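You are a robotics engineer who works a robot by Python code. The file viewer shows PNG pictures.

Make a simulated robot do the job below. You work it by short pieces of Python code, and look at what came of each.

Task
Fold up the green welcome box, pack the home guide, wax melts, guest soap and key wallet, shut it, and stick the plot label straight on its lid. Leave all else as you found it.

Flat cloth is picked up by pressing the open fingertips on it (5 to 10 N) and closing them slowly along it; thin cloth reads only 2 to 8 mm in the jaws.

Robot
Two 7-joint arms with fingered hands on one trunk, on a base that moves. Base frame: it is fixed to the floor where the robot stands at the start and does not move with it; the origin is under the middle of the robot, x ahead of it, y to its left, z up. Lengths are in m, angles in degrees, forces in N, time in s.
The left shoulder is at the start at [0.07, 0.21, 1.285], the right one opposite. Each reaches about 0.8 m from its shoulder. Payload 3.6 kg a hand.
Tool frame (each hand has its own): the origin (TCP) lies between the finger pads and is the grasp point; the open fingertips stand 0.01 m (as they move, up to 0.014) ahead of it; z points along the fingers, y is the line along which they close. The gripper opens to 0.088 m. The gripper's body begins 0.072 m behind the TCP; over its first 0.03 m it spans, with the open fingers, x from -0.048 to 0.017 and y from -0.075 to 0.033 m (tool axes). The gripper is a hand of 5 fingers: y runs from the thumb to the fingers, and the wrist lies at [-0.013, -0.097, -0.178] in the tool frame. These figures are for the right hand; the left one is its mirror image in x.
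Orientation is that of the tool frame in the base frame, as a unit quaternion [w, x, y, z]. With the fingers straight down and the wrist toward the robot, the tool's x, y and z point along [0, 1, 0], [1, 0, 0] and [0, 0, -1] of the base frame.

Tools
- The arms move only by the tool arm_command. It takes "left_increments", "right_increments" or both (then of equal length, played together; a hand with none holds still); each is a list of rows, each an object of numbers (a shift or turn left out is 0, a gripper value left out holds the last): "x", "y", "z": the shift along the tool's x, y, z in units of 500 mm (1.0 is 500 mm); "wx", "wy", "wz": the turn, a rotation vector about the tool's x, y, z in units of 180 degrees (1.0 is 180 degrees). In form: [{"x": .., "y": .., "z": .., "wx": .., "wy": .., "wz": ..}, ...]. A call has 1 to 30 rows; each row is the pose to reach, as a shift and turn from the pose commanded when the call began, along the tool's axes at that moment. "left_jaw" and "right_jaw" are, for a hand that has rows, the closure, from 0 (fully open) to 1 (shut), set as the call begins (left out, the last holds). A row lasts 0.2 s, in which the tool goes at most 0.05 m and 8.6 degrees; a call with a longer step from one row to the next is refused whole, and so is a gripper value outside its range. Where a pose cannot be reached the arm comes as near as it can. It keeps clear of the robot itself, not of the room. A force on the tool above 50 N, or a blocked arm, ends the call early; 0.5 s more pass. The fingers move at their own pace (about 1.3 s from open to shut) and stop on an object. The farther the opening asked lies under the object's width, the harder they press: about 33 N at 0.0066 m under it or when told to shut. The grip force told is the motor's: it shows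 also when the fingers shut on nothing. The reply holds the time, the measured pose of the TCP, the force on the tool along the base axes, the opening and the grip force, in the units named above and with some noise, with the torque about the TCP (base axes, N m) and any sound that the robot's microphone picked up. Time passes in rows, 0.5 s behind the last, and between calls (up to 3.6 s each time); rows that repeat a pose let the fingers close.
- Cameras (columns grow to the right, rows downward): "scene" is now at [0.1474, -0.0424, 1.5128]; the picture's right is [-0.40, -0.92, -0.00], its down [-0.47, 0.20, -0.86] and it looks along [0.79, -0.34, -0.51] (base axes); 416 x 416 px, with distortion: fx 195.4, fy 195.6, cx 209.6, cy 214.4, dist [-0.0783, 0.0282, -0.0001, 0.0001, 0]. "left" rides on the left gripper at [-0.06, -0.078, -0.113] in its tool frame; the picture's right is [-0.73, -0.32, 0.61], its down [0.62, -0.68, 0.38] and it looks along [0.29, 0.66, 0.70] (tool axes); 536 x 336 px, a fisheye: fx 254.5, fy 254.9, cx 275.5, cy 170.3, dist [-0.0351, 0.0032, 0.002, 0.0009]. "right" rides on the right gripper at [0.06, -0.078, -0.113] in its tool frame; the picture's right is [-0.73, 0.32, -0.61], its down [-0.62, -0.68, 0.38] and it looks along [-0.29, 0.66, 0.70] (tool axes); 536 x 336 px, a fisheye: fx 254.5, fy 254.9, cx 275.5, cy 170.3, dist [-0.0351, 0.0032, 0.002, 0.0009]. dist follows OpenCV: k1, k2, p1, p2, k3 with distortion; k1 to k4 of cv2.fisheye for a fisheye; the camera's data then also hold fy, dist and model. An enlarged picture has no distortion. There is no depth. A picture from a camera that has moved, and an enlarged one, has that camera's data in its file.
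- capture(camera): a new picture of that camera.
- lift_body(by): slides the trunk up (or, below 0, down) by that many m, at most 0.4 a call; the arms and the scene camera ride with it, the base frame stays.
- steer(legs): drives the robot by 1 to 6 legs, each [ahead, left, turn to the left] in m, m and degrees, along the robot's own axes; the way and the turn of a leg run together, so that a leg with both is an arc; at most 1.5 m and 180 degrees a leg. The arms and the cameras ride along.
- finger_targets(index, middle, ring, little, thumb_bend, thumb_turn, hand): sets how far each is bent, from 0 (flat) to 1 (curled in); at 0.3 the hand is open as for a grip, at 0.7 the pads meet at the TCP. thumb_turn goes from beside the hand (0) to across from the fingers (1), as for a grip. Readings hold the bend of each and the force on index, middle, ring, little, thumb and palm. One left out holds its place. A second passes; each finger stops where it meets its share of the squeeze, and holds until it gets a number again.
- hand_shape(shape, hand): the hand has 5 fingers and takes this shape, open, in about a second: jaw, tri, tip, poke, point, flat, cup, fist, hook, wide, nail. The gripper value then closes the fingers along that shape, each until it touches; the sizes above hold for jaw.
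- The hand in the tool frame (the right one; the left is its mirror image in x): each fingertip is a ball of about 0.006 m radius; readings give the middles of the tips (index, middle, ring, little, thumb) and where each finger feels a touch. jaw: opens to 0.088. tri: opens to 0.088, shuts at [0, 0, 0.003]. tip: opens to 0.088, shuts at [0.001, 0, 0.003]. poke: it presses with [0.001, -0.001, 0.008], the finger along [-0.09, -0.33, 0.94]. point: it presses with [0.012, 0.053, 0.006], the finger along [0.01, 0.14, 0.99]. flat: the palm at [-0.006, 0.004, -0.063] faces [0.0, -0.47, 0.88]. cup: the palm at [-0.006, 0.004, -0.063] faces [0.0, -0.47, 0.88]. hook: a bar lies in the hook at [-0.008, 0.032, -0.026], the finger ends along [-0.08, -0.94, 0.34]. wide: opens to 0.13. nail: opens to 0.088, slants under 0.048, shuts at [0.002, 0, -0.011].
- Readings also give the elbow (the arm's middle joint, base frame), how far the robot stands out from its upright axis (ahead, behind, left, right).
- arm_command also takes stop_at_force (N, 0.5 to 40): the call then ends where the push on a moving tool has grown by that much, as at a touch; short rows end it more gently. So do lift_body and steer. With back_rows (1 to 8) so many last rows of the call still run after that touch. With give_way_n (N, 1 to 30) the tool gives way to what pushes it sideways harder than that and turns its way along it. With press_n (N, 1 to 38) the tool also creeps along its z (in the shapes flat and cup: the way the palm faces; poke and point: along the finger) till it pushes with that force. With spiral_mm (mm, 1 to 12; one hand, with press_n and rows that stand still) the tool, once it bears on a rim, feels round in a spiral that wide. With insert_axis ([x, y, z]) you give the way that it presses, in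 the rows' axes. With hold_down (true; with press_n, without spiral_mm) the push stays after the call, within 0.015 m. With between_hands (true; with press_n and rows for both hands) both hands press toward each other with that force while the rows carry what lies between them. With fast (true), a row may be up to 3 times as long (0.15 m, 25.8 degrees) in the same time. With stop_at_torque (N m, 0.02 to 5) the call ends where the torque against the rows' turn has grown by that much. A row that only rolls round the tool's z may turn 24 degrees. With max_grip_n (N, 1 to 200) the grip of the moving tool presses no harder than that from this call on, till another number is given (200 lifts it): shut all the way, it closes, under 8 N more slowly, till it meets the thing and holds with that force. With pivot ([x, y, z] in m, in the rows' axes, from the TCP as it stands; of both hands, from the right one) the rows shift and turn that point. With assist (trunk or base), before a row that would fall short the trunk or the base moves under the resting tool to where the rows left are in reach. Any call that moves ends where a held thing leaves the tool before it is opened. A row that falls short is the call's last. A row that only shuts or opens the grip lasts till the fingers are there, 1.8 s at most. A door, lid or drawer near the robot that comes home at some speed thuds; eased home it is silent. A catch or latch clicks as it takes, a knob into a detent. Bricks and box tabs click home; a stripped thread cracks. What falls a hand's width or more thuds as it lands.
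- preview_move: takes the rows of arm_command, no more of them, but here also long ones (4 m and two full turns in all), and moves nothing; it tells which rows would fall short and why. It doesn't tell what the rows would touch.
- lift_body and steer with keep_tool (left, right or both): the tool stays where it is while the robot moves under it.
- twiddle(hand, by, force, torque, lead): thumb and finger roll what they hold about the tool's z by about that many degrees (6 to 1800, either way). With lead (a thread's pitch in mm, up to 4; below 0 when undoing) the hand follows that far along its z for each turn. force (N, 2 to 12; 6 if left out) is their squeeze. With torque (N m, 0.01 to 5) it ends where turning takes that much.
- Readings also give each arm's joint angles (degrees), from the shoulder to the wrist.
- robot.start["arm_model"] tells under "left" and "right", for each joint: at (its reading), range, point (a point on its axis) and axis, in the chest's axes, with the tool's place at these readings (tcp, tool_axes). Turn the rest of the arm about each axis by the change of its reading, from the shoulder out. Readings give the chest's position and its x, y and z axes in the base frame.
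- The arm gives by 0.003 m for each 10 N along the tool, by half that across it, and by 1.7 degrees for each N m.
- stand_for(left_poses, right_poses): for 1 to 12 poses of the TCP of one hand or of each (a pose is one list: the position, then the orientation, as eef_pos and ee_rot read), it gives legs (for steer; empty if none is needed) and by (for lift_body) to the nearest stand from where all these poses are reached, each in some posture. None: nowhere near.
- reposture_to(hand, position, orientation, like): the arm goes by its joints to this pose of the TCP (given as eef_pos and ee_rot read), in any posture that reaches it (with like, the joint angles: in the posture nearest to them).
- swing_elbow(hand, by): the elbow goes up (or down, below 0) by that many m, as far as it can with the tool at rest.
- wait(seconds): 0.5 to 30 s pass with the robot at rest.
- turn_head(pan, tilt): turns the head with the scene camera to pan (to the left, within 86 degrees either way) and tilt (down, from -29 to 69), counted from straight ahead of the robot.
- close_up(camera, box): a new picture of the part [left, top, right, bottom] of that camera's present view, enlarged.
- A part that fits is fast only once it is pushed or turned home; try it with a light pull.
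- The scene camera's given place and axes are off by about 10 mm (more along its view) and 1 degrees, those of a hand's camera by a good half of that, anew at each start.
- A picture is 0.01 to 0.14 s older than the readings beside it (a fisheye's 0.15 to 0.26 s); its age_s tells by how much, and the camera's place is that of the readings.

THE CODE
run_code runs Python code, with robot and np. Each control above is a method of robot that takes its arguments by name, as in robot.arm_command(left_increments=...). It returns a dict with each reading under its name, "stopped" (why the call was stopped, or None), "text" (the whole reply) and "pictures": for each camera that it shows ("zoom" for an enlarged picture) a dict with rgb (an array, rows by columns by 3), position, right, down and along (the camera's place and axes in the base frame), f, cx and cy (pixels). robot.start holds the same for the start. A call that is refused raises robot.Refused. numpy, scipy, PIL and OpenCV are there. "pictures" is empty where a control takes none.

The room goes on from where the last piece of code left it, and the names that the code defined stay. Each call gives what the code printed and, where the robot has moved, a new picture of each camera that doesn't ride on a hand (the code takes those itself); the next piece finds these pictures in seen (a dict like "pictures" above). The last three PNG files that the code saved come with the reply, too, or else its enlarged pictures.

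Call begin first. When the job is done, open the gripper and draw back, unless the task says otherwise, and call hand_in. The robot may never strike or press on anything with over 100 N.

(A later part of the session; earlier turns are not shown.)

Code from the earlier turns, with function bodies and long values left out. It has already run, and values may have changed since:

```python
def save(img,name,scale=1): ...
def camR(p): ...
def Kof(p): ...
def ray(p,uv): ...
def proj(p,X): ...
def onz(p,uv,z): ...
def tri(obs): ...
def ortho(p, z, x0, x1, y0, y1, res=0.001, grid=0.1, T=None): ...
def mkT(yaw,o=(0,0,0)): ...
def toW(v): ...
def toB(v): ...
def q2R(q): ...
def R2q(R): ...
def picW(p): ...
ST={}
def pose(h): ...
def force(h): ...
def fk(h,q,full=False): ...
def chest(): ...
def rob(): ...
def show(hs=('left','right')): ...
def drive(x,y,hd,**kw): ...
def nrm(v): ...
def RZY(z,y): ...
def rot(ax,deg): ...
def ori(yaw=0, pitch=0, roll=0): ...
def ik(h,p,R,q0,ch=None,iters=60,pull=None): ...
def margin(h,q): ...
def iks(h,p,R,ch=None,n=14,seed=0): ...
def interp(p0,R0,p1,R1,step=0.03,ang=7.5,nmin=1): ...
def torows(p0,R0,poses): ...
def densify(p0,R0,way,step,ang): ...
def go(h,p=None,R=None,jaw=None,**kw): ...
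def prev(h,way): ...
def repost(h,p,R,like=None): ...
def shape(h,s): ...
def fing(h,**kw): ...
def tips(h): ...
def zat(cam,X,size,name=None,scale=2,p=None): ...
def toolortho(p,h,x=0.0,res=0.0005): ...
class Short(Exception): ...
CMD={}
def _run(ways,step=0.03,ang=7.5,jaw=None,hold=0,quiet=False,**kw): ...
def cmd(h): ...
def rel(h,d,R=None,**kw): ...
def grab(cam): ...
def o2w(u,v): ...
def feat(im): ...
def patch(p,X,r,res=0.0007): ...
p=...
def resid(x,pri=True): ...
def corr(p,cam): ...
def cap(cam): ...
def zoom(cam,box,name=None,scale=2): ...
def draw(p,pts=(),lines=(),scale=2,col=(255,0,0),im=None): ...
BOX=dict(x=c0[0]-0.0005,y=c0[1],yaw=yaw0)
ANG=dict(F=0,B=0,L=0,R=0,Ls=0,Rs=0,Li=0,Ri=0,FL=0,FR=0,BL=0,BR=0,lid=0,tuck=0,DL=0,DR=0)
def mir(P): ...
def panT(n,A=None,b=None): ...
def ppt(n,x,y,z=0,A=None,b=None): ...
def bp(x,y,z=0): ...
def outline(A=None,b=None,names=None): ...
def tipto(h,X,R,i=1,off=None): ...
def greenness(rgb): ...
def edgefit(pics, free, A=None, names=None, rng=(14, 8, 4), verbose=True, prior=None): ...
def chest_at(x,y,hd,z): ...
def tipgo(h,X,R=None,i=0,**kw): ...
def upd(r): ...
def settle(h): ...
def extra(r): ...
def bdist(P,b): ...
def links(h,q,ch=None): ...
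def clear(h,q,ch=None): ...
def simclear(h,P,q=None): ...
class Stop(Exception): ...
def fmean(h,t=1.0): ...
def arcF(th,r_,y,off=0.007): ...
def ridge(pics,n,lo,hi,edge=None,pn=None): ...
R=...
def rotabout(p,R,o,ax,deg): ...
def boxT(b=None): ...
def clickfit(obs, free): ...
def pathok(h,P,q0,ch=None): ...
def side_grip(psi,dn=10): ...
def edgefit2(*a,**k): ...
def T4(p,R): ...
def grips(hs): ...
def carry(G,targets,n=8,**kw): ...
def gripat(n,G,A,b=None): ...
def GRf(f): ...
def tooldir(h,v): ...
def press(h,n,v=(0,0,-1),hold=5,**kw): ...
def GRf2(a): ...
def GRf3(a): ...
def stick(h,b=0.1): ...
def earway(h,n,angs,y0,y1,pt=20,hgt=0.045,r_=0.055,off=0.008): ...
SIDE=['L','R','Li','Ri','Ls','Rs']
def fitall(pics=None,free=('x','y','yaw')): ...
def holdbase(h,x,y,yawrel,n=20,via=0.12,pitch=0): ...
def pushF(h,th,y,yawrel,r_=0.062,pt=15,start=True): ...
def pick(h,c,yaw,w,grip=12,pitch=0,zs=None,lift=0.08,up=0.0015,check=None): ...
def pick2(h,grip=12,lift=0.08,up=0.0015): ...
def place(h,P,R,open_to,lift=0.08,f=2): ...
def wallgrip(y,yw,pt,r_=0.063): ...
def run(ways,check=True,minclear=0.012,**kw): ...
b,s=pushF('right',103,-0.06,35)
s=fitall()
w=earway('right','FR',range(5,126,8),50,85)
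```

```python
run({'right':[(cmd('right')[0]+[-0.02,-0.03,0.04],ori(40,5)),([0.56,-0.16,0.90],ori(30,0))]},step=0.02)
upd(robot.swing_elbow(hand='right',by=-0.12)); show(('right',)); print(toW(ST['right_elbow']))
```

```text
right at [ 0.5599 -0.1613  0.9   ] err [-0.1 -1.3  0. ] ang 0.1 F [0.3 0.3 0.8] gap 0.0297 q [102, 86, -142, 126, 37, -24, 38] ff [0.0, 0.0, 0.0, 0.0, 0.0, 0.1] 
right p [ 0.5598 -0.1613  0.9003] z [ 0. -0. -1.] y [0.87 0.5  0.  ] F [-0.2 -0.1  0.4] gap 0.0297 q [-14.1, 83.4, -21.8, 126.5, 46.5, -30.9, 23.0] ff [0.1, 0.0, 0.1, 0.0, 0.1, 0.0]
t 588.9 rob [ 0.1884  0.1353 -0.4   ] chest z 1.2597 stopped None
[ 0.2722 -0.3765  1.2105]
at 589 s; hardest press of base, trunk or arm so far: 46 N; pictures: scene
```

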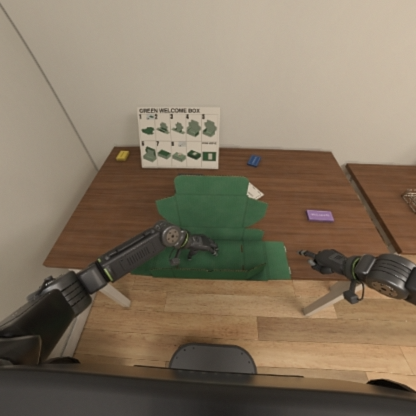

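```python
CMD.clear()
w=earway('right','FR',[5],50,85)
run({'right':[(w[0][0]+[-0.025,-0.02,0.04],w[0][1]),(w[0][0]+[-0.015,-0.01,0.0],w[0][1]),w[0]]},step=0.015)
for rg in (range(15,61,9),range(69,97,9),range(104,126,7)):
    r=run({'right':earway('right','FR',rg,50,85)},step=0.006,stop_at_force=5); print(ST.get('right_touch'))
    if r['stopped']: break
b=cap('right'); s=zat('scene',bp(0.0,-0.08,0.04),110)
save(draw(b,[],outline(dict(FR=122)),2),'a.png'); save(draw(s,[],outline(dict(FR=122)),2),'b.png')
```

```text
right at [ 0.537  -0.0774  0.7945] err [ 0.9 -0.7  2.6] ang 0.3 F [-0.4 -0.  -0.1] gap 0.0297 q [17, 69, -74, 106, 35, 8, 8] ff [0.0, 0.0, 0.0, 0.0, 0.0, 0.0] 
right at [ 0.6    -0.0633  0.7909] err [ 0.8 -1.2 -0.6] ang 0.5 F [ 0.5 -0.7  0. ] gap 0.033 q [60, 58, -116, 89, 16, 23, 35] ff [1.0, 0.0, 0.0, 0.1, 0.0, 0.1] 
[[0.0059, 0.0829, -0.0163], None, None, None, None]
right at [ 0.6234 -0.0325  0.7876] err [0.4 2.1 0.8] ang 0.3 F [-0.2 -0.3 -0.3] gap 0.0341 q [66, 47, -124, 80, 10, 32, 43] ff [1.0, 0.0, 0.0, 0.0, 0.0, 0.0] 
[[0.0133, 0.0853, -0.0178], None, None, None, None]
right at [ 0.6247 -0.0085  0.7844] err [-0.7  0.3  0.5] ang 0.5 F [-0.1 -0.6  0.3] gap 0.0354 q [68, 41, -126, 76, 7, 35, 45] ff [0.8, 0.1, 0.0, 0.0, 0.1, 0.1] 
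[[0.0134, 0.0862, -0.0192], None, None, None, None]
at 603 s; hardest press of base, trunk or arm so far: 46 N; pictures: scene, a.png, b.png
```

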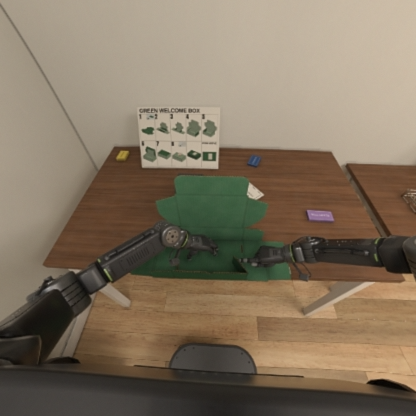

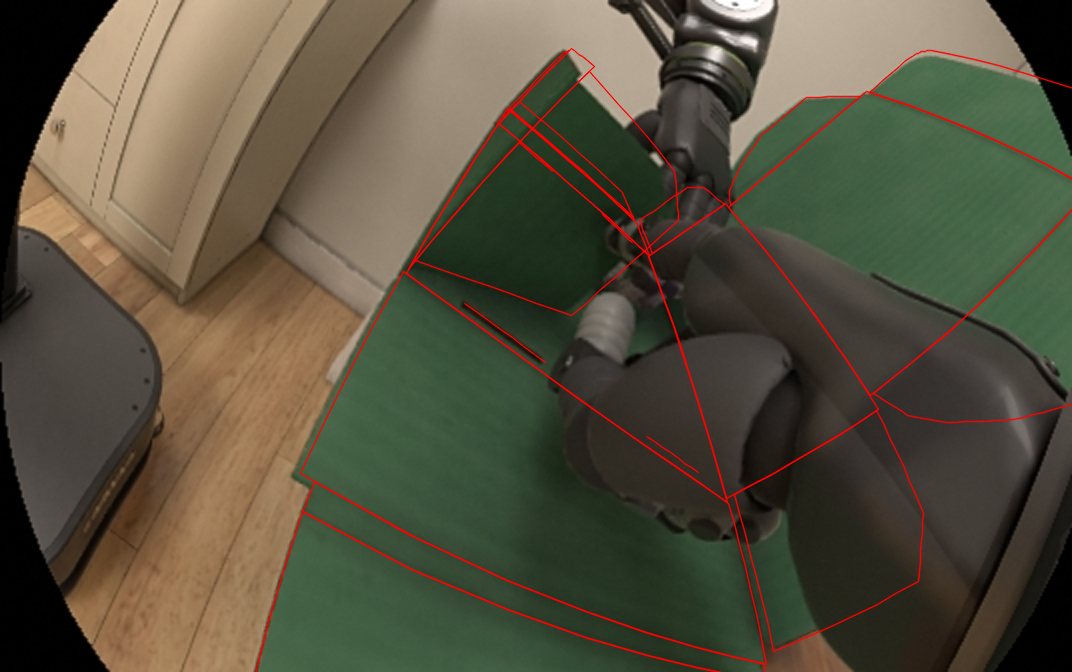

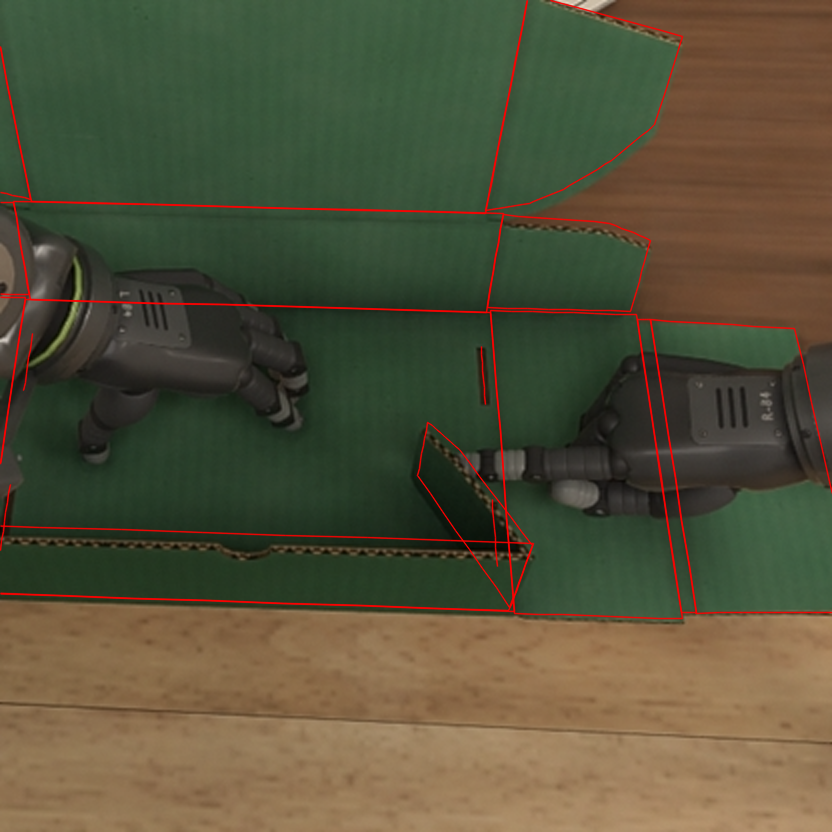

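```python
run({'right':earway('right','FR',[110,95,80,62],85,85)},step=0.01,quiet=True)
s=zat('scene',bp(0.0,-0.08,0.04),110); ANG['F']=87; ridge([s],'F',70,110); ridge([s],'FR',60,120)
fing('right',index=0.1); settle('right')
R=ori(72,20)
run({'right':[(tipto('right',bp(-0.01,-0.235,0.05),R,0),R),(tipto('right',bp(0.11,-0.235,0.048),R,0),R),(tipto('right',bp(0.115,-0.178,0.046),R,0),R)]},step=0.015)
for rg in (range(-8,61,9),range(64,97,8),range(104,126,7)):
    r=run({'right':earway('right','BR',rg,72,78)},step=0.006,stop_at_force=5); print(ST.get('right_touch'))
    if r['stopped']: break
s=zat('scene',bp(0.0,-0.08,0.04),110); ridge([s],'B',70,110,edge=[(0.159,-0.12),(0.159,0.12)],pn='B'); ridge([s],'BR',90,140)
save(draw(s,[],outline(),2),'a.png')
run({'right':earway('right','BR',[110,95,80,66],78,78)},step=0.01,quiet=True)
rel('right',[0,-0.04,0.0],step=0.015,quiet=True)
b=cap('right'); s=zat('scene',bp(0.0,-0.08,0.04),110); ridge([s],'BR',60,120)
save(draw(s,[],outline(),2),'b.png')
```

```text
F 82.0 score 0.103
FR 92.0 score 0.056
right at [ 0.7532 -0.0772  0.7929] err [-2.1  3.8 -0.6] ang 0.3 F [0.5 0.7 0. ] gap 0.0302 q [63, 30, -119, 36, 9, 54, 56] ff [0.0, 0.0, 0.0, 0.0, 0.1, 0.0] 
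  > ["stopped in row 15 (right hand): the force on the tool changed by as much as was asked; the commanded pose now lies on the row's line, as far along as the tool got"]
right at [ 0.7042 -0.0747  0.795 ] err [13.1 -8.7 -2.7] ang 1.2 F [ 2.2 -1.9 -1.1] gap 0.0342 q [68, 40, -124, 58, 12, 44, 51] ff [2.3, 0.1, 0.0, 0.0, 0.1, 0.1] STOP
[[0.01, 0.0779, -0.0174], None, None, None, None]
B 98.5 score 0.007
BR 102.0 score 0.009
BR 105.0 score 0.002
at 624 s; hardest press of base, trunk or arm so far: 46 N; pictures: scene, a.png, b.png
```

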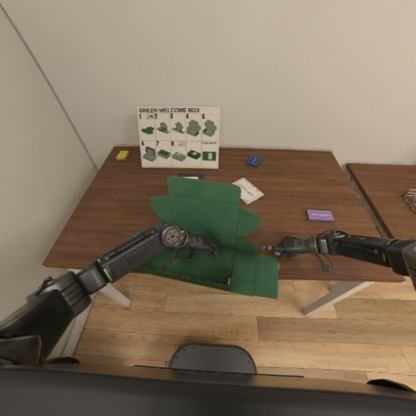

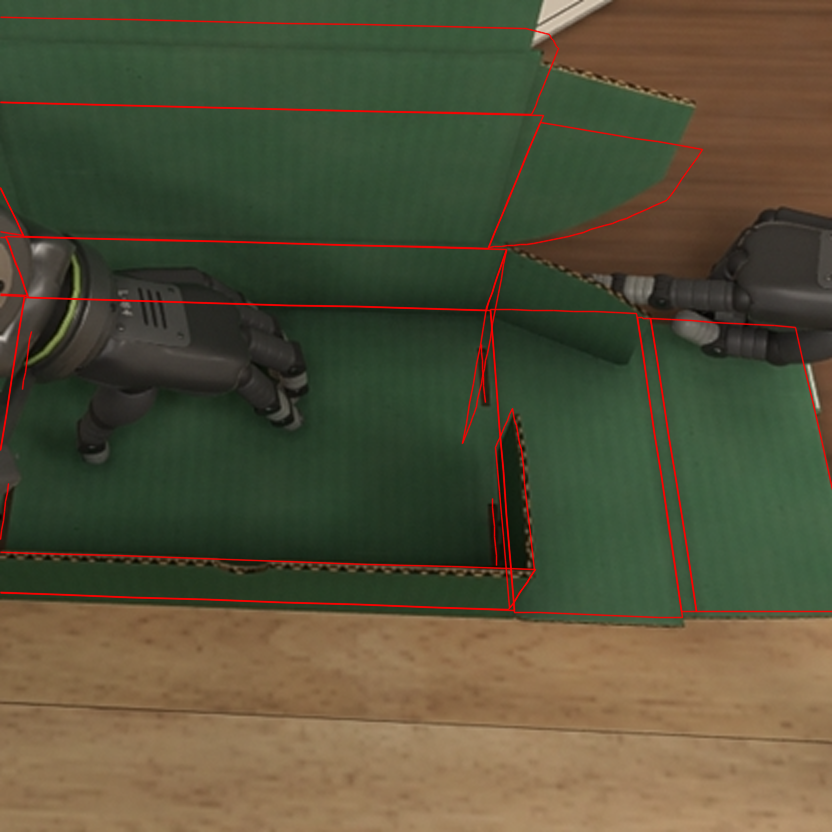

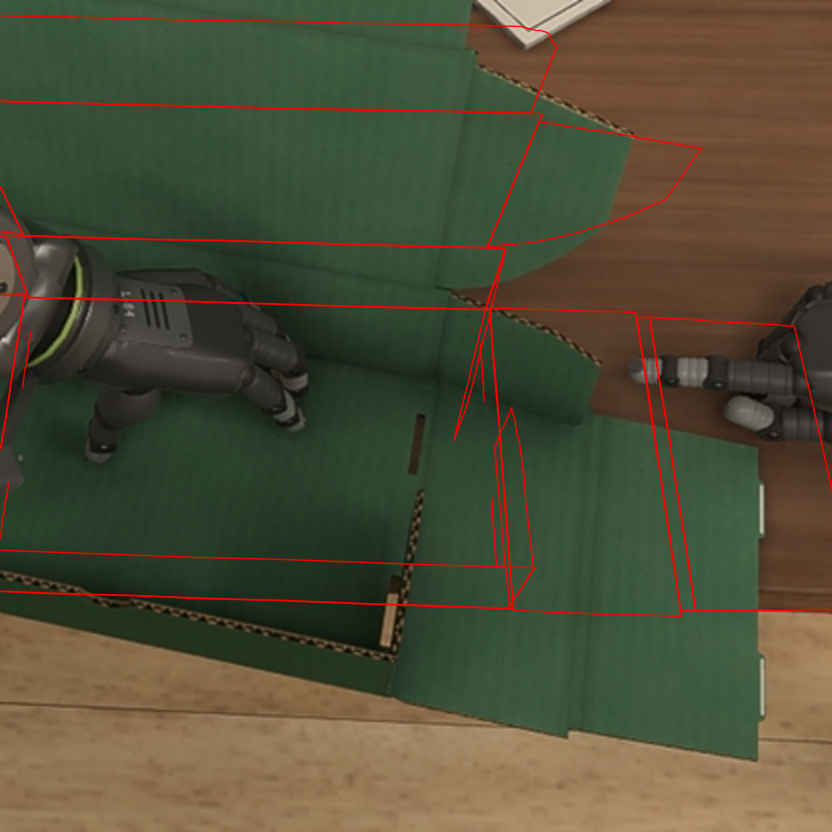

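```python
BOX.update(yaw=-9,x=0.635,y=0.185); ANG.update(B=88,BR=20,lid=4)
s=zat('scene',bp(0.0,0,0.08),230); b=cap('right'); edgefit([s],['x','y','yaw'],names=SIDE,rng=(20,14,8,4))
s2=zat('scene',bp(0.0,-0.08,0.04),110)
ridge([s2],'F',70,110); ridge([s2],'FR',60,120); edgefit([s,b],['B'],names=['lid','tuck','DL','DR'],rng=(14,8,4)); ridge([s2,b],'BR',0,60)
print(force('left'),ST['left_finger forces'])
save(draw(s,[],outline(),2.4),'a.png'); save(draw(b,[],outline(),2),'b.png')
```

```text
fit {'x': 630.8, 'y': 199.5, 'yaw': -9.4} n 47 med 0.5
F 82.5 score 0.100
FR 89.5 score 0.065
fit {'B': 83.5} n 100 med 0.98
BR 11.0 score 0.074
[-0.8578 -1.1464 22.6   ] [0.1, 14.1, 0.1, 0.0, 8.7, 0.0]
at 625 s; hardest press of base, trunk or arm so far: 46 N; pictures: a.png, b.png
```

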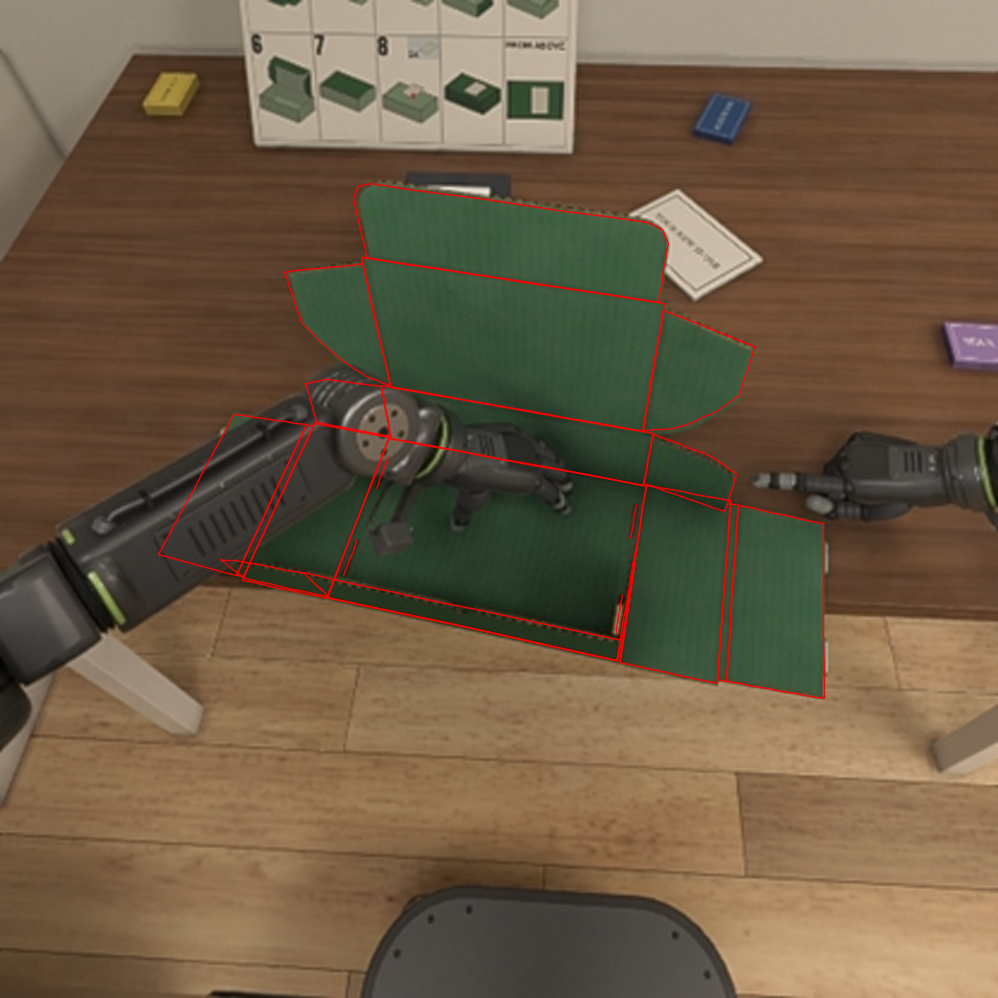

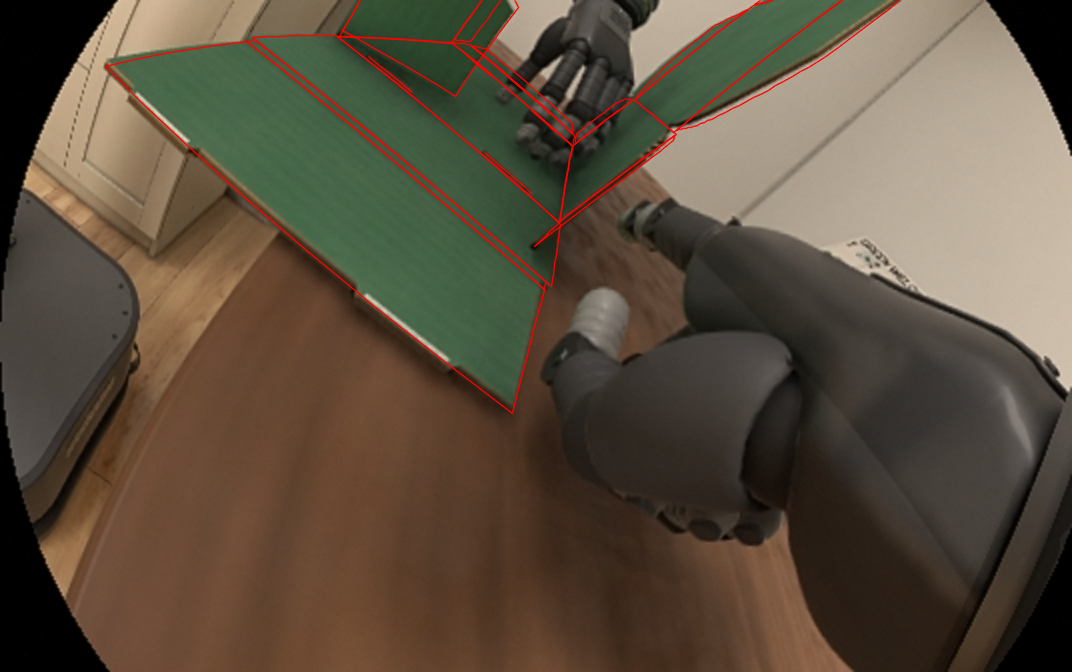

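```python
def guarded(h,way,f=4,step=0.006,**kw):
    r=run({h:way},step=step,stop_at_force=f,**kw)
    if r['stopped']: print(ST.get(h+'_touch')); raise Stop('guard')
    return r
fing('right',index=0.12); settle('right'); print(ST['right_fingertips'][0])
R=ori(BOX['yaw']+76,5)
run({'right':[(tipto('right',bp(0.115,-0.225,0.035),R,0),R),(tipto('right',bp(0.105,-0.18,0.021),R,0),R)]},step=0.012,minclear=0.005)
for rg in (range(0,46,9),range(54,97,8),range(104,126,7)):
    guarded('right',earway('right','BR',rg,76,78,pt=5,hgt=0.021,r_=0.058),minclear=0.005); print(tips('right')[0],ST.get('right_touch'))
s=zat('scene',bp(0.0,-0.08,0.04),110); ridge([s],'BR',90,140)
save(draw(s,[],outline(),2),'a.png')
```

```text
[0.0075, 0.0697, -0.0088]
right at [ 0.6837 -0.0613  0.7873] err [-0.8 -0.  -0.4] ang 0.2 F [-0.6  0.3 -0.2] gap 0.0289 q [76, 41, -132, 77, 0, 18, 69] ff [0.0, 0.0, 0.0, 0.1, 0.1, 0.0] 
right at [ 0.6305 -0.0437  0.7902] err [-0.4 -1.2 -1.3] ang 0.3 F [ 0.9 -0.6 -0.4] gap 0.0338 q [77, 46, -132, 91, -1, 8, 67] ff [1.2, 0.1, 0.0, 0.1, 0.1, 0.1] 
[0.6534 0.0297 0.8132] [[0.012, 0.0838, -0.0162], None, None, None, None]
right at [ 0.6125 -0.0036  0.787 ] err [-0.8  0.5  1.3] ang 0.4 F [ 0.1 -0.9 -0.2] gap 0.0372 q [75, 43, -131, 95, -1, 2, 66] ff [0.7, 0.0, 0.1, 0.1, 0.0, 0.0] 
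[0.6328 0.0744 0.8174] [[0.0146, 0.0885, -0.0222], None, None, None, None]
right at [0.6262 0.0217 0.7776] err [ 0.2  1.1 -0.7] ang 0.1 F [-0.2 -0.3  0. ] gap 0.0333 q [74, 38, -130, 91, 1, 1, 67] ff [0.6, 0.0, 0.1, 0.0, 0.1, 0.0] 
[0.6392 0.0977 0.8153] [[0.0129, 0.0839, -0.027], None, None, None, None]
BR 116.0 score 0.064
at 639 s; hardest press of base, trunk or arm so far: 46 N; pictures: scene, a.png
```

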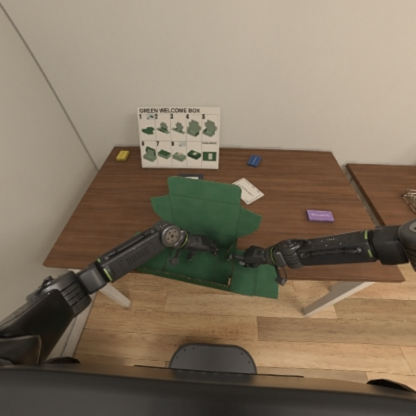

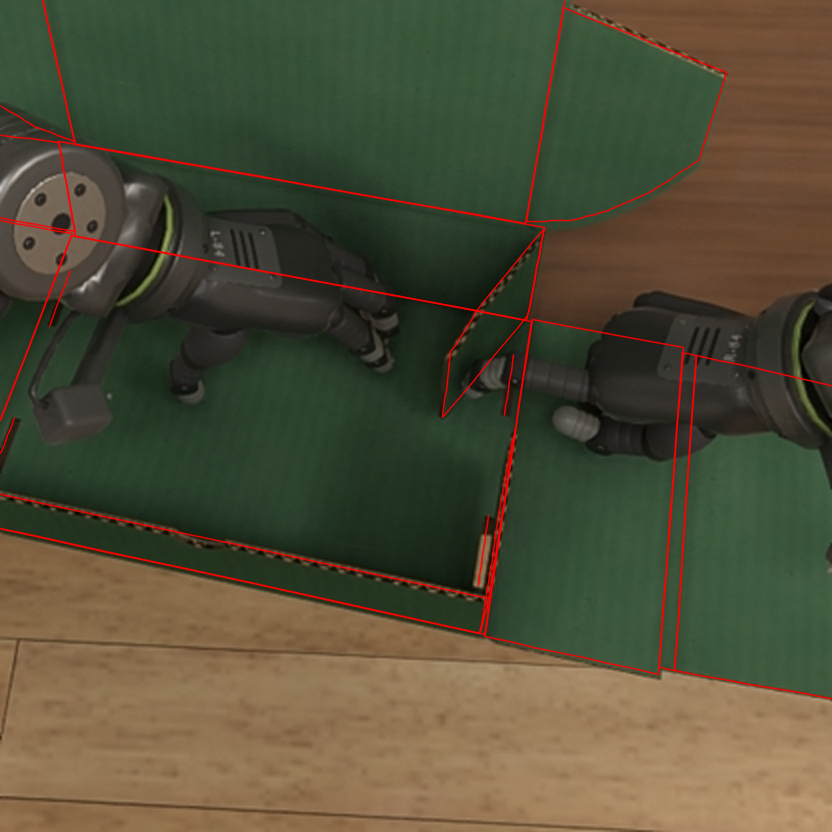

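```python
rel('right',boxT()[:3,:3]@[0.002,0.004,0],step=0.004)
rel('right',boxT()[:3,:3]@[0.0,-0.085,0.005],step=0.01,minclear=0.005)
rel('right',boxT()[:3,:3]@[0.0,-0.04,0.05],step=0.02,quiet=True)
s=fitall(); b=cap('right')
s2=zat('scene',bp(0.0,-0.08,0.04),110); ridge([s2,b],'BR',60,120); ridge([s2,b],'FR',60,120)
save(draw(s2,[],outline(),2),'a.png'); save(draw(b,[],outline(),2),'b.png')
```

```text
right at [0.6279 0.0247 0.7781] err [-1.  -0.6  0.5] ang 0.2 F [ 0.6 -0.4  0.1] gap 0.0192 q [74, 37, -131, 91, 1, 1, 68] ff [0.4, 0.1, 0.0, 0.0, 0.0, 0.1] 
right at [ 0.6166 -0.0579  0.7837] err [2.7 1.2 0.6] ang 0.0 F [-0.2 -0.2  0.6] gap 0.0192 q [75, 49, -132, 92, -2, 10, 63] ff [0.1, 0.0, 0.0, 0.0, 0.0, 0.0] 
fit {'x': 630.8, 'y': 199.5, 'yaw': -9.4} n 53 med 0.47
BR 82.5 score 0.104
FR 89.5 score 0.080
at 647 s; hardest press of base, trunk or arm so far: 46 N; pictures: scene, a.png, b.png
```

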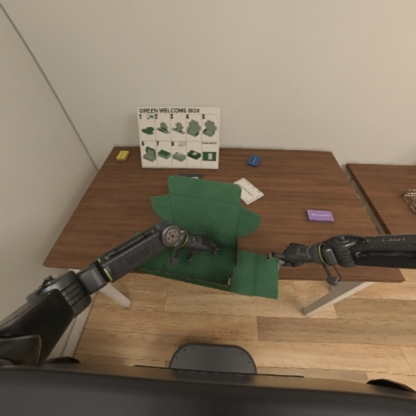

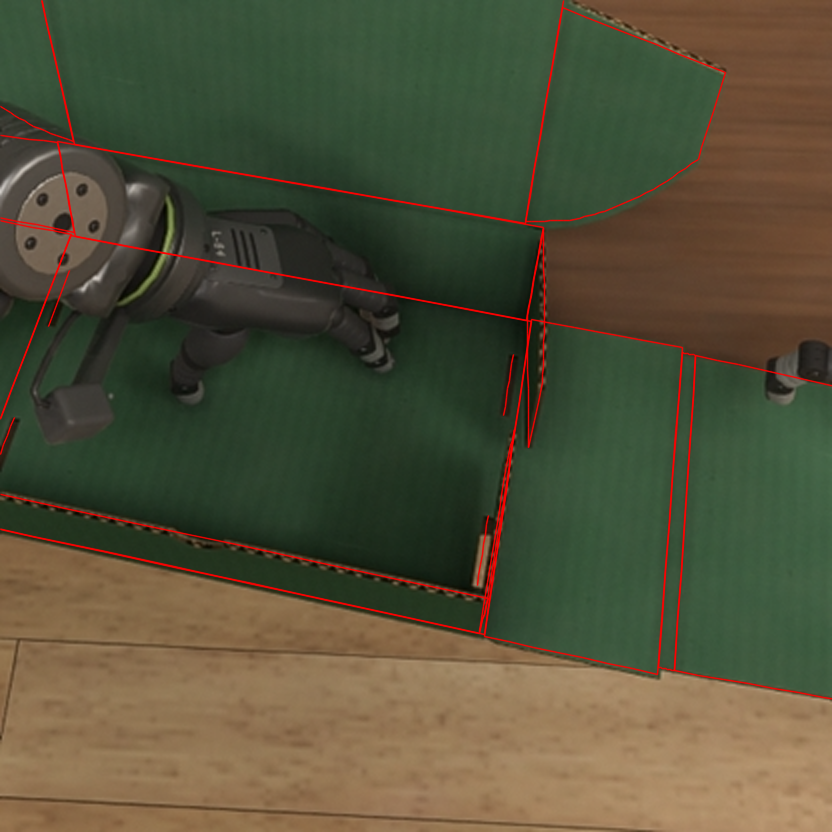

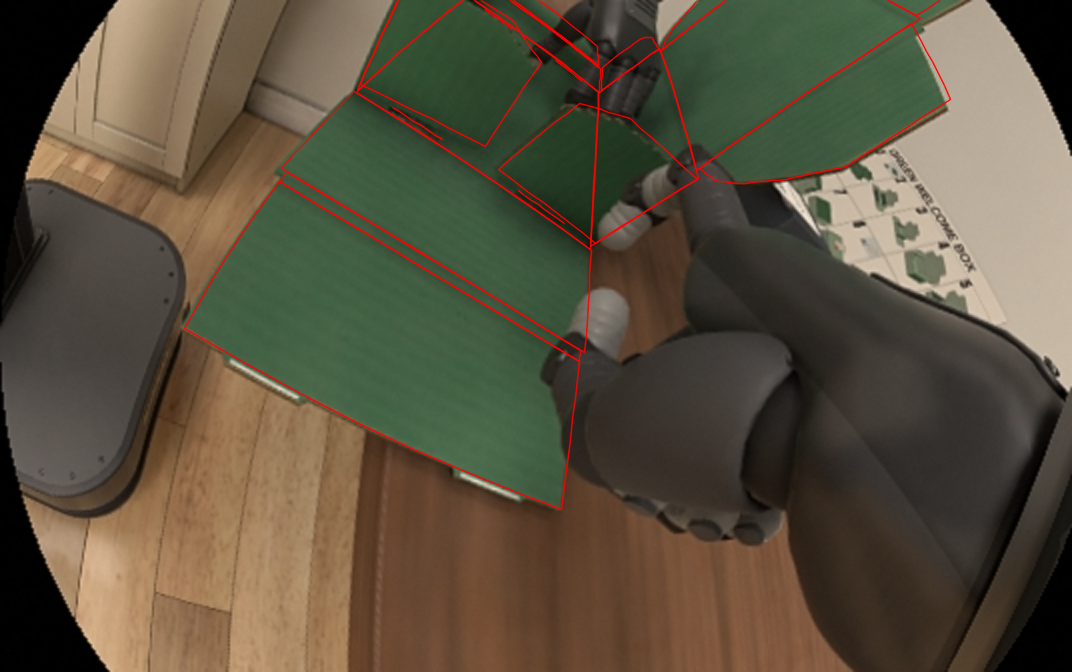

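```python
rel('left',[0,0,0.025],step=0.012,quiet=True)
holdbase('left',0.0,0.052,-78,n=22,via=0.03)
shape('right','jaw'); rel('right',[0,0,0],jaw=0.2,hold=3,quiet=True); settle('right'); print(ST['right_fingertips'],ST['right_finger_gap'])
s=fitall()
def sidepose(h,S,A,d,xb,pt,off=0.007,n=None,yw=0):
    sy=1 if S=='L' else -1; R=ori(BOX['yaw']-sy*(90+yw),pt)
    X=ppt(S+'i',xb,sy*(0.211+d),-off,A)
    return tipto(h,X,R,1),R
def AS(S,a,th=0): return {S:a,S+'s':min(th,90) if 0 else th/2,S+'i':th/2}
wA=[sidepose('right','R',AS('R',a),0.055,-0.052+0.052*np.clip((a-40)/40,0,1),55-10*a/90) for a in range(-5,91,5)]
wB=[sidepose('right','R',AS('R',90,t),0.052,0.0,45*(1-t/90)) for t in range(5,91,5)]
for m,q,el in iks('right',*wA[0],n=10)[:5]: print(round(m),q,el,pathok('right',wA+wB,q))
print(wA[0][0],ST['right_joint angles'])
```

```text
left at [0.6395 0.2507 0.8039] err [ 0.2 -0.1 -2.6] ang 0.2 F [ 0.4  0.  -0.9] gap 0.0854 q [31, 38, -54, 87, 80, -58, -61] ff [0.0, 0.0, 0.0, 0.0, 0.0, 0.0] 
  > ["stopped in row 7 (left hand): the force on the tool changed by as much as was asked; the commanded pose now lies on the row's line, as far along as the tool got"]
left at [0.6406 0.2508 0.7908] err [ 1.   1.6 -0.9] ang 1.0 F [-4.6  3.  22.9] gap 0.086 q [30, 36, -54, 83, 81, -56, -65] ff [0.1, 16.6, 0.0, 0.0, 6.5, 0.1] 
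[None, [0.0066, 0.0539, 0.0089], None, None, [0.0005, -0.0515, 0.0047]]
[[0.0056, 0.0413, 0.0043], [-0.0089, 0.0404, 0.003], [-0.0234, 0.0422, 0.0003], [-0.0358, 0.0423, -0.0135], [-0.0002, -0.0423, 0.0019]] 0.0693
fit {'x': 630.6, 'y': 199.4, 'yaw': -9.4} n 50 med 0.44
[ 0.5232 -0.0769  0.7307] [89.0, 56.1, -142.1, 98.8, -3.7, 13.3, 66.0]
at 659 s; hardest press of base, trunk or arm so far: 46 N; pictures: scene, 778_zoom.png
```

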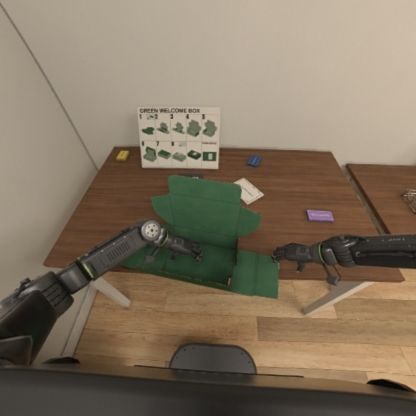

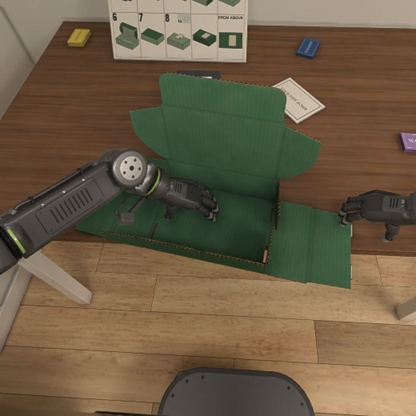

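```python
def mkA(h,S,pt0,yw0):
    return [sidepose(h,S,AS(S,a),0.055,-0.050+0.050*np.clip((a-40)/40,0,1),pt0+(42-pt0)*max(a,0)/90,yw=yw0*(1-max(a,0)/90)-5*max(a,0)/90) for a in range(-5,91,5)]
def mkB(h,S): return [sidepose(h,S,AS(S,90,t),0.052,0.0,42*(1-t/90),yw=-5*(1-t/90)) for t in range(5,91,5)]
wB=mkB('right','R')
for pt0,yw0 in ((45,-35),(50,-45),(42,-20)):
    wA=mkA('right','R',pt0,yw0)
    for m,q,el in iks('right',*wA[0],n=8)[:3]: print(pt0,yw0,round(m),q,el,pathok('right',wA+wB,q))
```

```text
45 -35 35 [ -7.  49. -52.  77.  20.  46.  10.] [ 0.24 -0.29  1.04] ('err 0.0014 marg 1 clr 0.058', array([ 100.,   22., -146.,  105.,  -19.,   -0.,  104.]))
45 -35 33 [ -2.  51. -62.  77.  29.  48.   5.] [ 0.26 -0.3   1.05] ('err 0.0011 marg 1 clr 0.058', array([ 100.,   22., -146.,  106.,   -2.,   -0.,   87.]))
45 -35 5 [-19.  -0.  28.  77. -81.  76.  62.] [ 0.18 -0.09  0.96] ('err 0.0004 marg 1 clr 0.058', array([  17.,   21.,  -33.,  106., -127.,   80.,  139.]))
50 -45 31 [-14.  42. -44.  75.  24.  50.   3.] [ 0.22 -0.26  1.02] ('err 0.0014 marg 1 clr 0.069', array([ 100.,   22., -146.,  105.,  -19.,   -0.,  104.]))
50 -45 31 [-12.  43. -48.  75.  28.  50.   0.] [ 0.22 -0.27  1.02] ('err 0.0013 marg 1 clr 0.069', array([ 100.,   22., -146.,  105.,  -12.,   -0.,   97.]))
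50 -45 7 [-19.  -7.  33.  75. -77.  74.  55.] [ 0.18 -0.05  0.96] ('err 0.0003 marg 1 clr 0.069', array([  17.,   21.,  -33.,  106., -127.,   80.,  139.]))
42 -20 30 [  4.  52. -60.  72.   4.  51.  25.] [ 0.28 -0.3   1.05] ('err 0.0015 marg 1 clr 0.041', array([ 100.,   22., -146.,  105.,  -29.,   -0.,  114.]))
42 -20 28 [ 18.  55. -84.  72.  23.  53.  14.] [ 0.32 -0.31  1.07] ('err 0.0006 marg 1 clr 0.041', array([ 100.,   22., -146.,  106.,   10.,   -1.,   75.]))
42 -20 4 [-15.  15.  14.  72. -76.  77.  63.] [ 0.21 -0.16  0.97] ('err 0.0004 marg 1 clr 0.041', array([  17.,   21.,  -33.,  106., -127.,   80.,  139.]))
at 659 s; hardest press of base, trunk or arm so far: 46 N; pictures: none, as the robot has not moved
```

```python
wA=mkA('right','R',46,-35); p0,R0_=wA[0]
out=-boxT()[:3,1]
run({'right':[(p0+0.06*out+[-0.02,0,0.09],R0_),(p0+0.055*out+[-0.02,0,-0.012],R0_),(p0+[0,0,-0.012],R0_)]},step=0.015)
guarded('right',wA[:11],f=5,step=0.008)
print(ST.get('right_touch'))
b=cap('right'); s2=zat('scene',bp(0.0,-0.12,0.04),130)
save(draw(s2,[],outline(AS('R',45)),2),'a.png'); save(draw(b,[],outline(AS('R',45)),2),'b.png')
```

```text
right at [ 0.5087 -0.0723  0.7218] err [-1.9 -3.2 -1.5] ang 0.3 F [-0.5  0.3  0.8] gap 0.0693 q [12, 51, -86, 71, 46, 58, -4] ff [0.0, 0.3, 0.0, 0.1, 0.0, 0.0] 
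right at [ 0.5262 -0.0459  0.8478] err [-0.8 -2.8 -1.8] ang 0.1 F [-0.  -0.6 -0.7] gap 0.0695 q [28, 69, -91, 102, 34, 40, 7] ff [0.0, 1.0, 0.1, 0.0, 0.0, 0.0] 
[None, [-0.0081, 0.0558, -0.0092], None, None, None]
at 671 s; hardest press of base, trunk or arm so far: 46 N; pictures: scene, a.png, b.png
```

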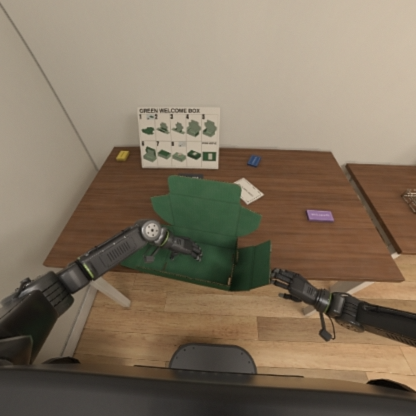

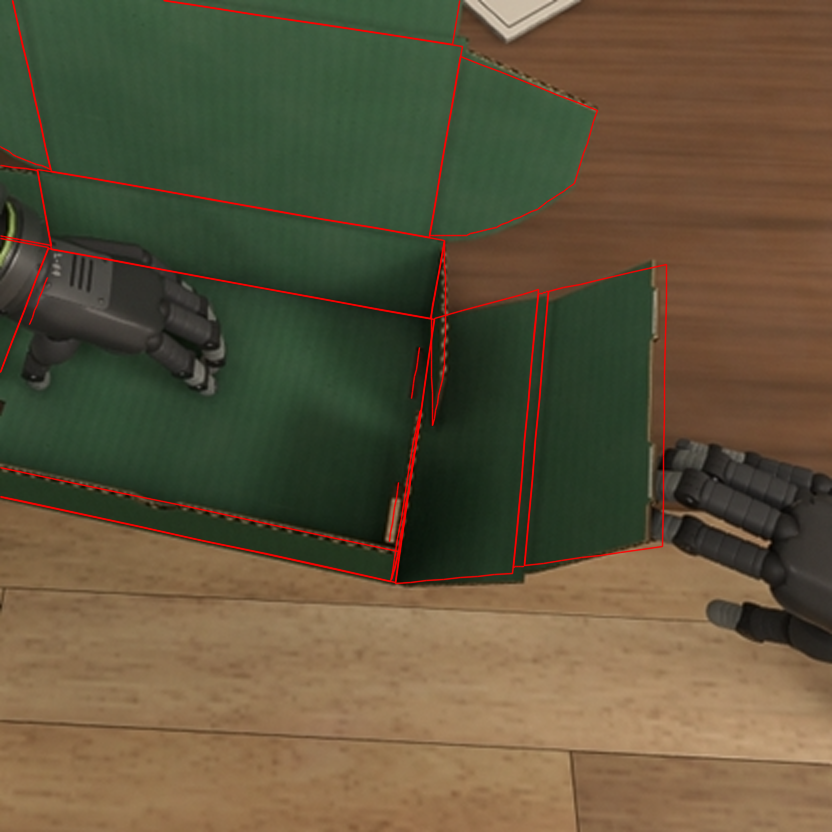

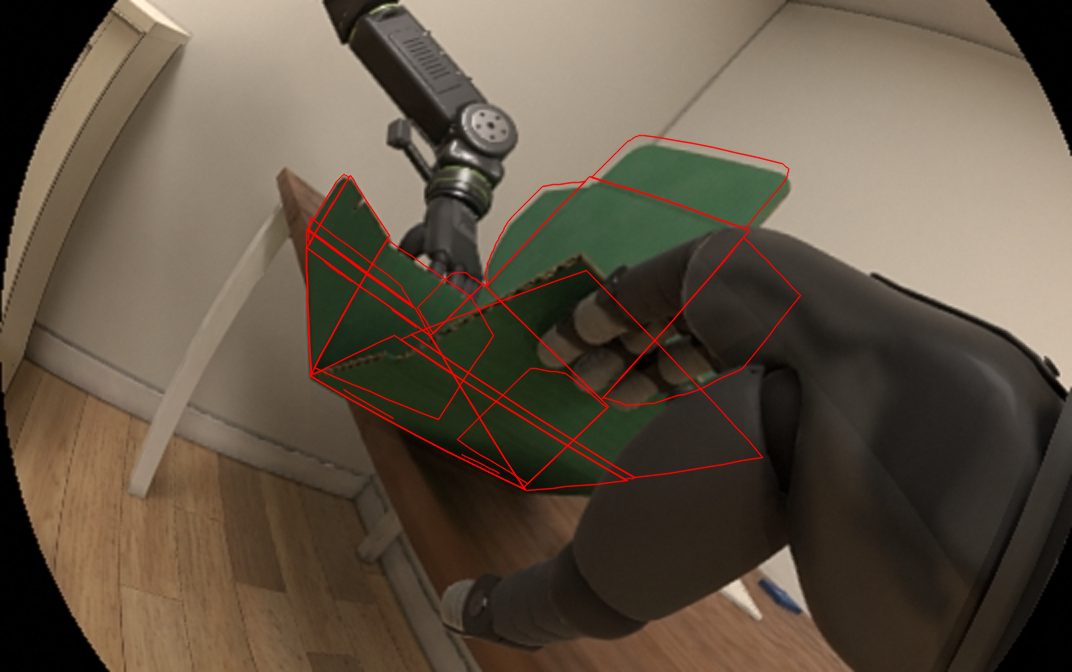

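```python
guarded('right',wA[11:],f=5,step=0.008); print(ST.get('right_touch'))
s2=zat('scene',bp(0.0,-0.10,0.06),130); save(draw(s2,[],outline(AS('R',82,15)),2),'a.png')
wB=mkB('right','R')
guarded('right',wB[:9],f=5,step=0.006); print(ST.get('right_touch'),fmean('right'))
b=cap('right'); s2=zat('scene',bp(0.0,-0.10,0.06),130)
save(draw(s2,[],outline(AS('R',90,45)),2),'b.png'); save(draw(b,[],outline(AS('R',90,45)),2),'c.png')
```

```text
right at [0.5922 0.0399 0.8965] err [-0.1  0.5 -0.2] ang 0.3 F [-0.8 -0.7 -0.5] gap 0.0673 q [53, 58, -100, 101, 14, 31, 36] ff [0.8, 0.0, 0.0, 0.0, 0.1, 0.1] 
[[0.0077, 0.0448, 0.0087], None, None, None, None]
right at [0.6001 0.0726 0.897 ] err [ 1.8 -0.5  0.8] ang 0.1 F [-0.3 -2.2  0.7] gap 0.0684 q [81, 48, -125, 108, 6, 8, 57] ff [2.4, 0.0, 0.0, 0.1, 0.0, 0.1] 
[[0.0087, 0.0443, 0.0095], None, None, None, None] [-0.4441 -1.3163  0.7   ]
at 684 s; hardest press of base, trunk or arm so far: 46 N; pictures: scene, a.png, b.png, c.png
```

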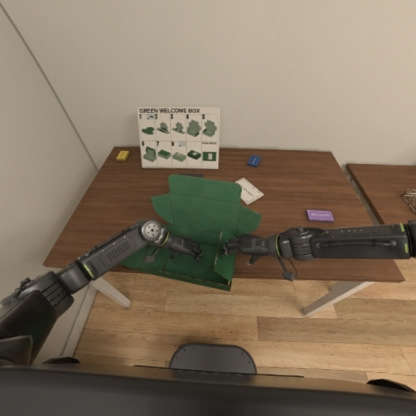

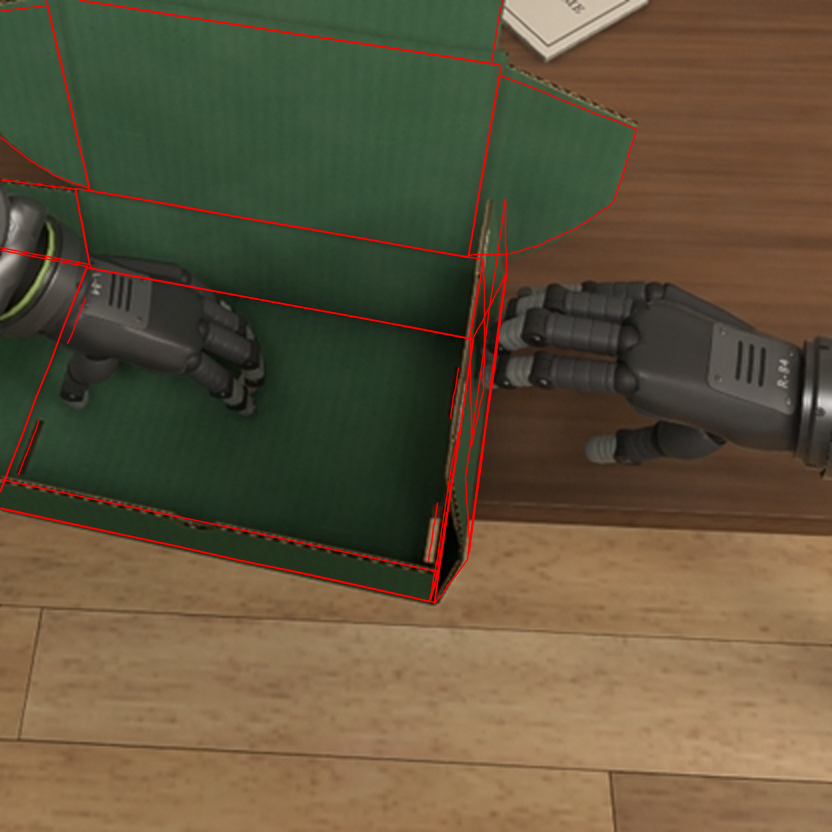

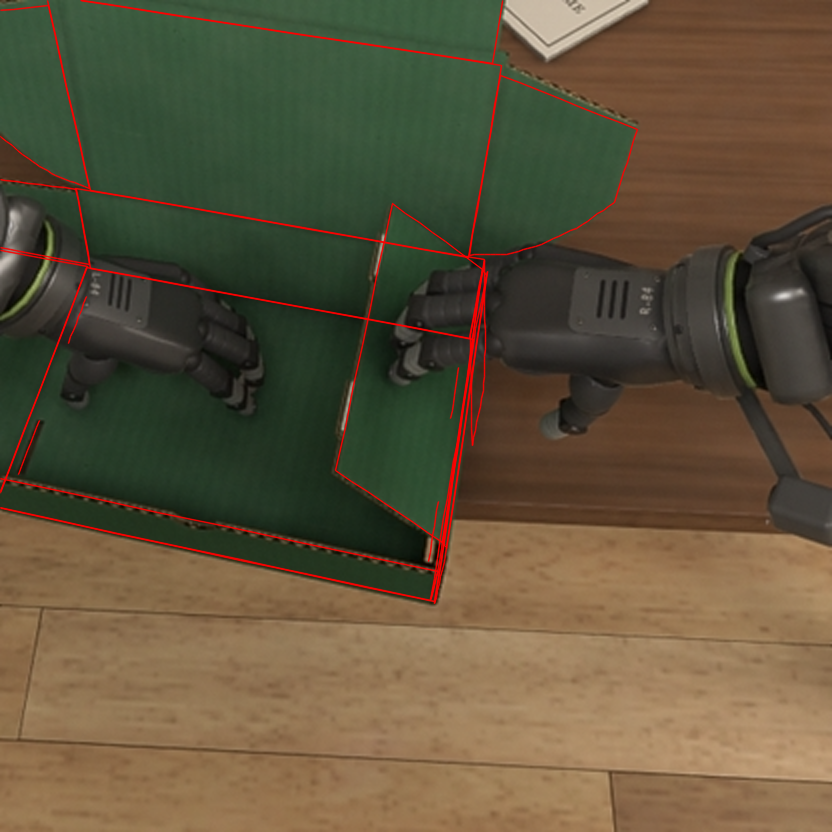

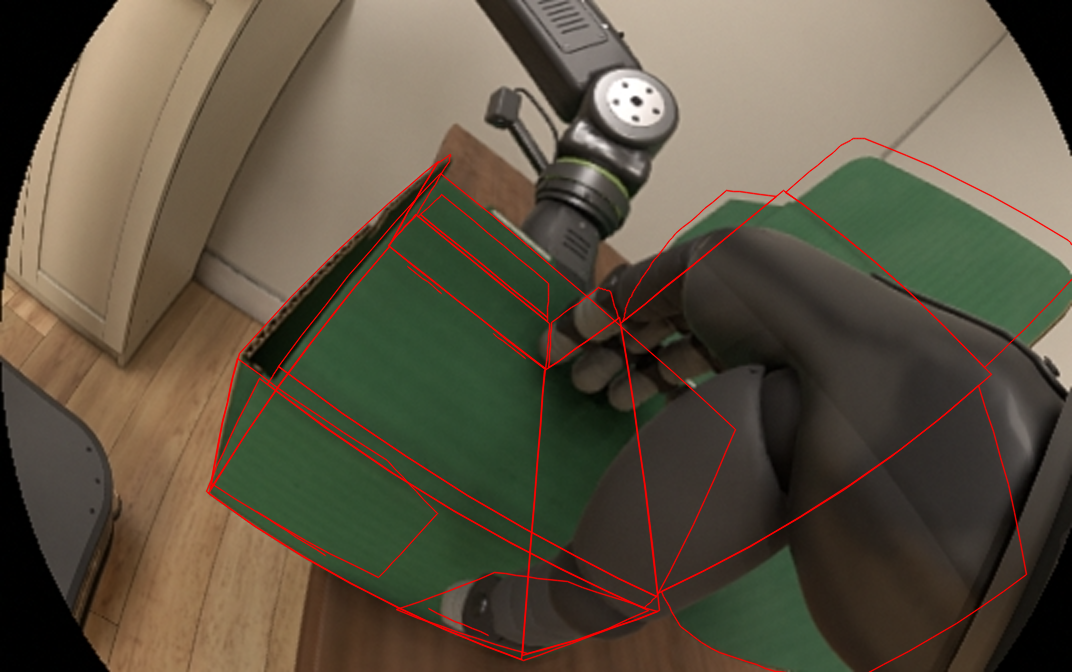

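```python
guarded('right',wB[9:],f=6,step=0.005); print(ST.get('right_touch'),fmean('right'))
b=cap('right'); s2=zat('scene',bp(0.0,-0.08,0.06),110)
save(draw(s2,[],outline(AS('R',90,90)),2),'b.png'); save(draw(b,[],outline(AS('R',90,90)),2),'c.png')
def tob(X): return (np.asarray(X)-boxT()[:3,3])@boxT()[:3,:3]
print(tob(tips('right')))
```

```text
right at [0.6043 0.0931 0.8763] err [1.1 0.2 1.7] ang 0.2 F [ 0.4 -1.5  1.8] gap 0.0684 q [100, 22, -146, 106, 16, -1, 69] ff [0.0, 2.3, 0.0, 0.1, 0.1, 0.0] 
[None, [-0.0072, 0.0426, 0.0096], None, None, None] [ 0.7616 -0.2645  1.8   ]
[[-0.0133 -0.0676  0.0917]
 [ 0.0013 -0.0689  0.0913]
 [ 0.0151 -0.0672  0.0942]
 [ 0.0275 -0.0671  0.108 ]
 [-0.0082 -0.1517  0.0927]]
at 690 s; hardest press of base, trunk or arm so far: 46 N; pictures: scene, b.png, c.png
```

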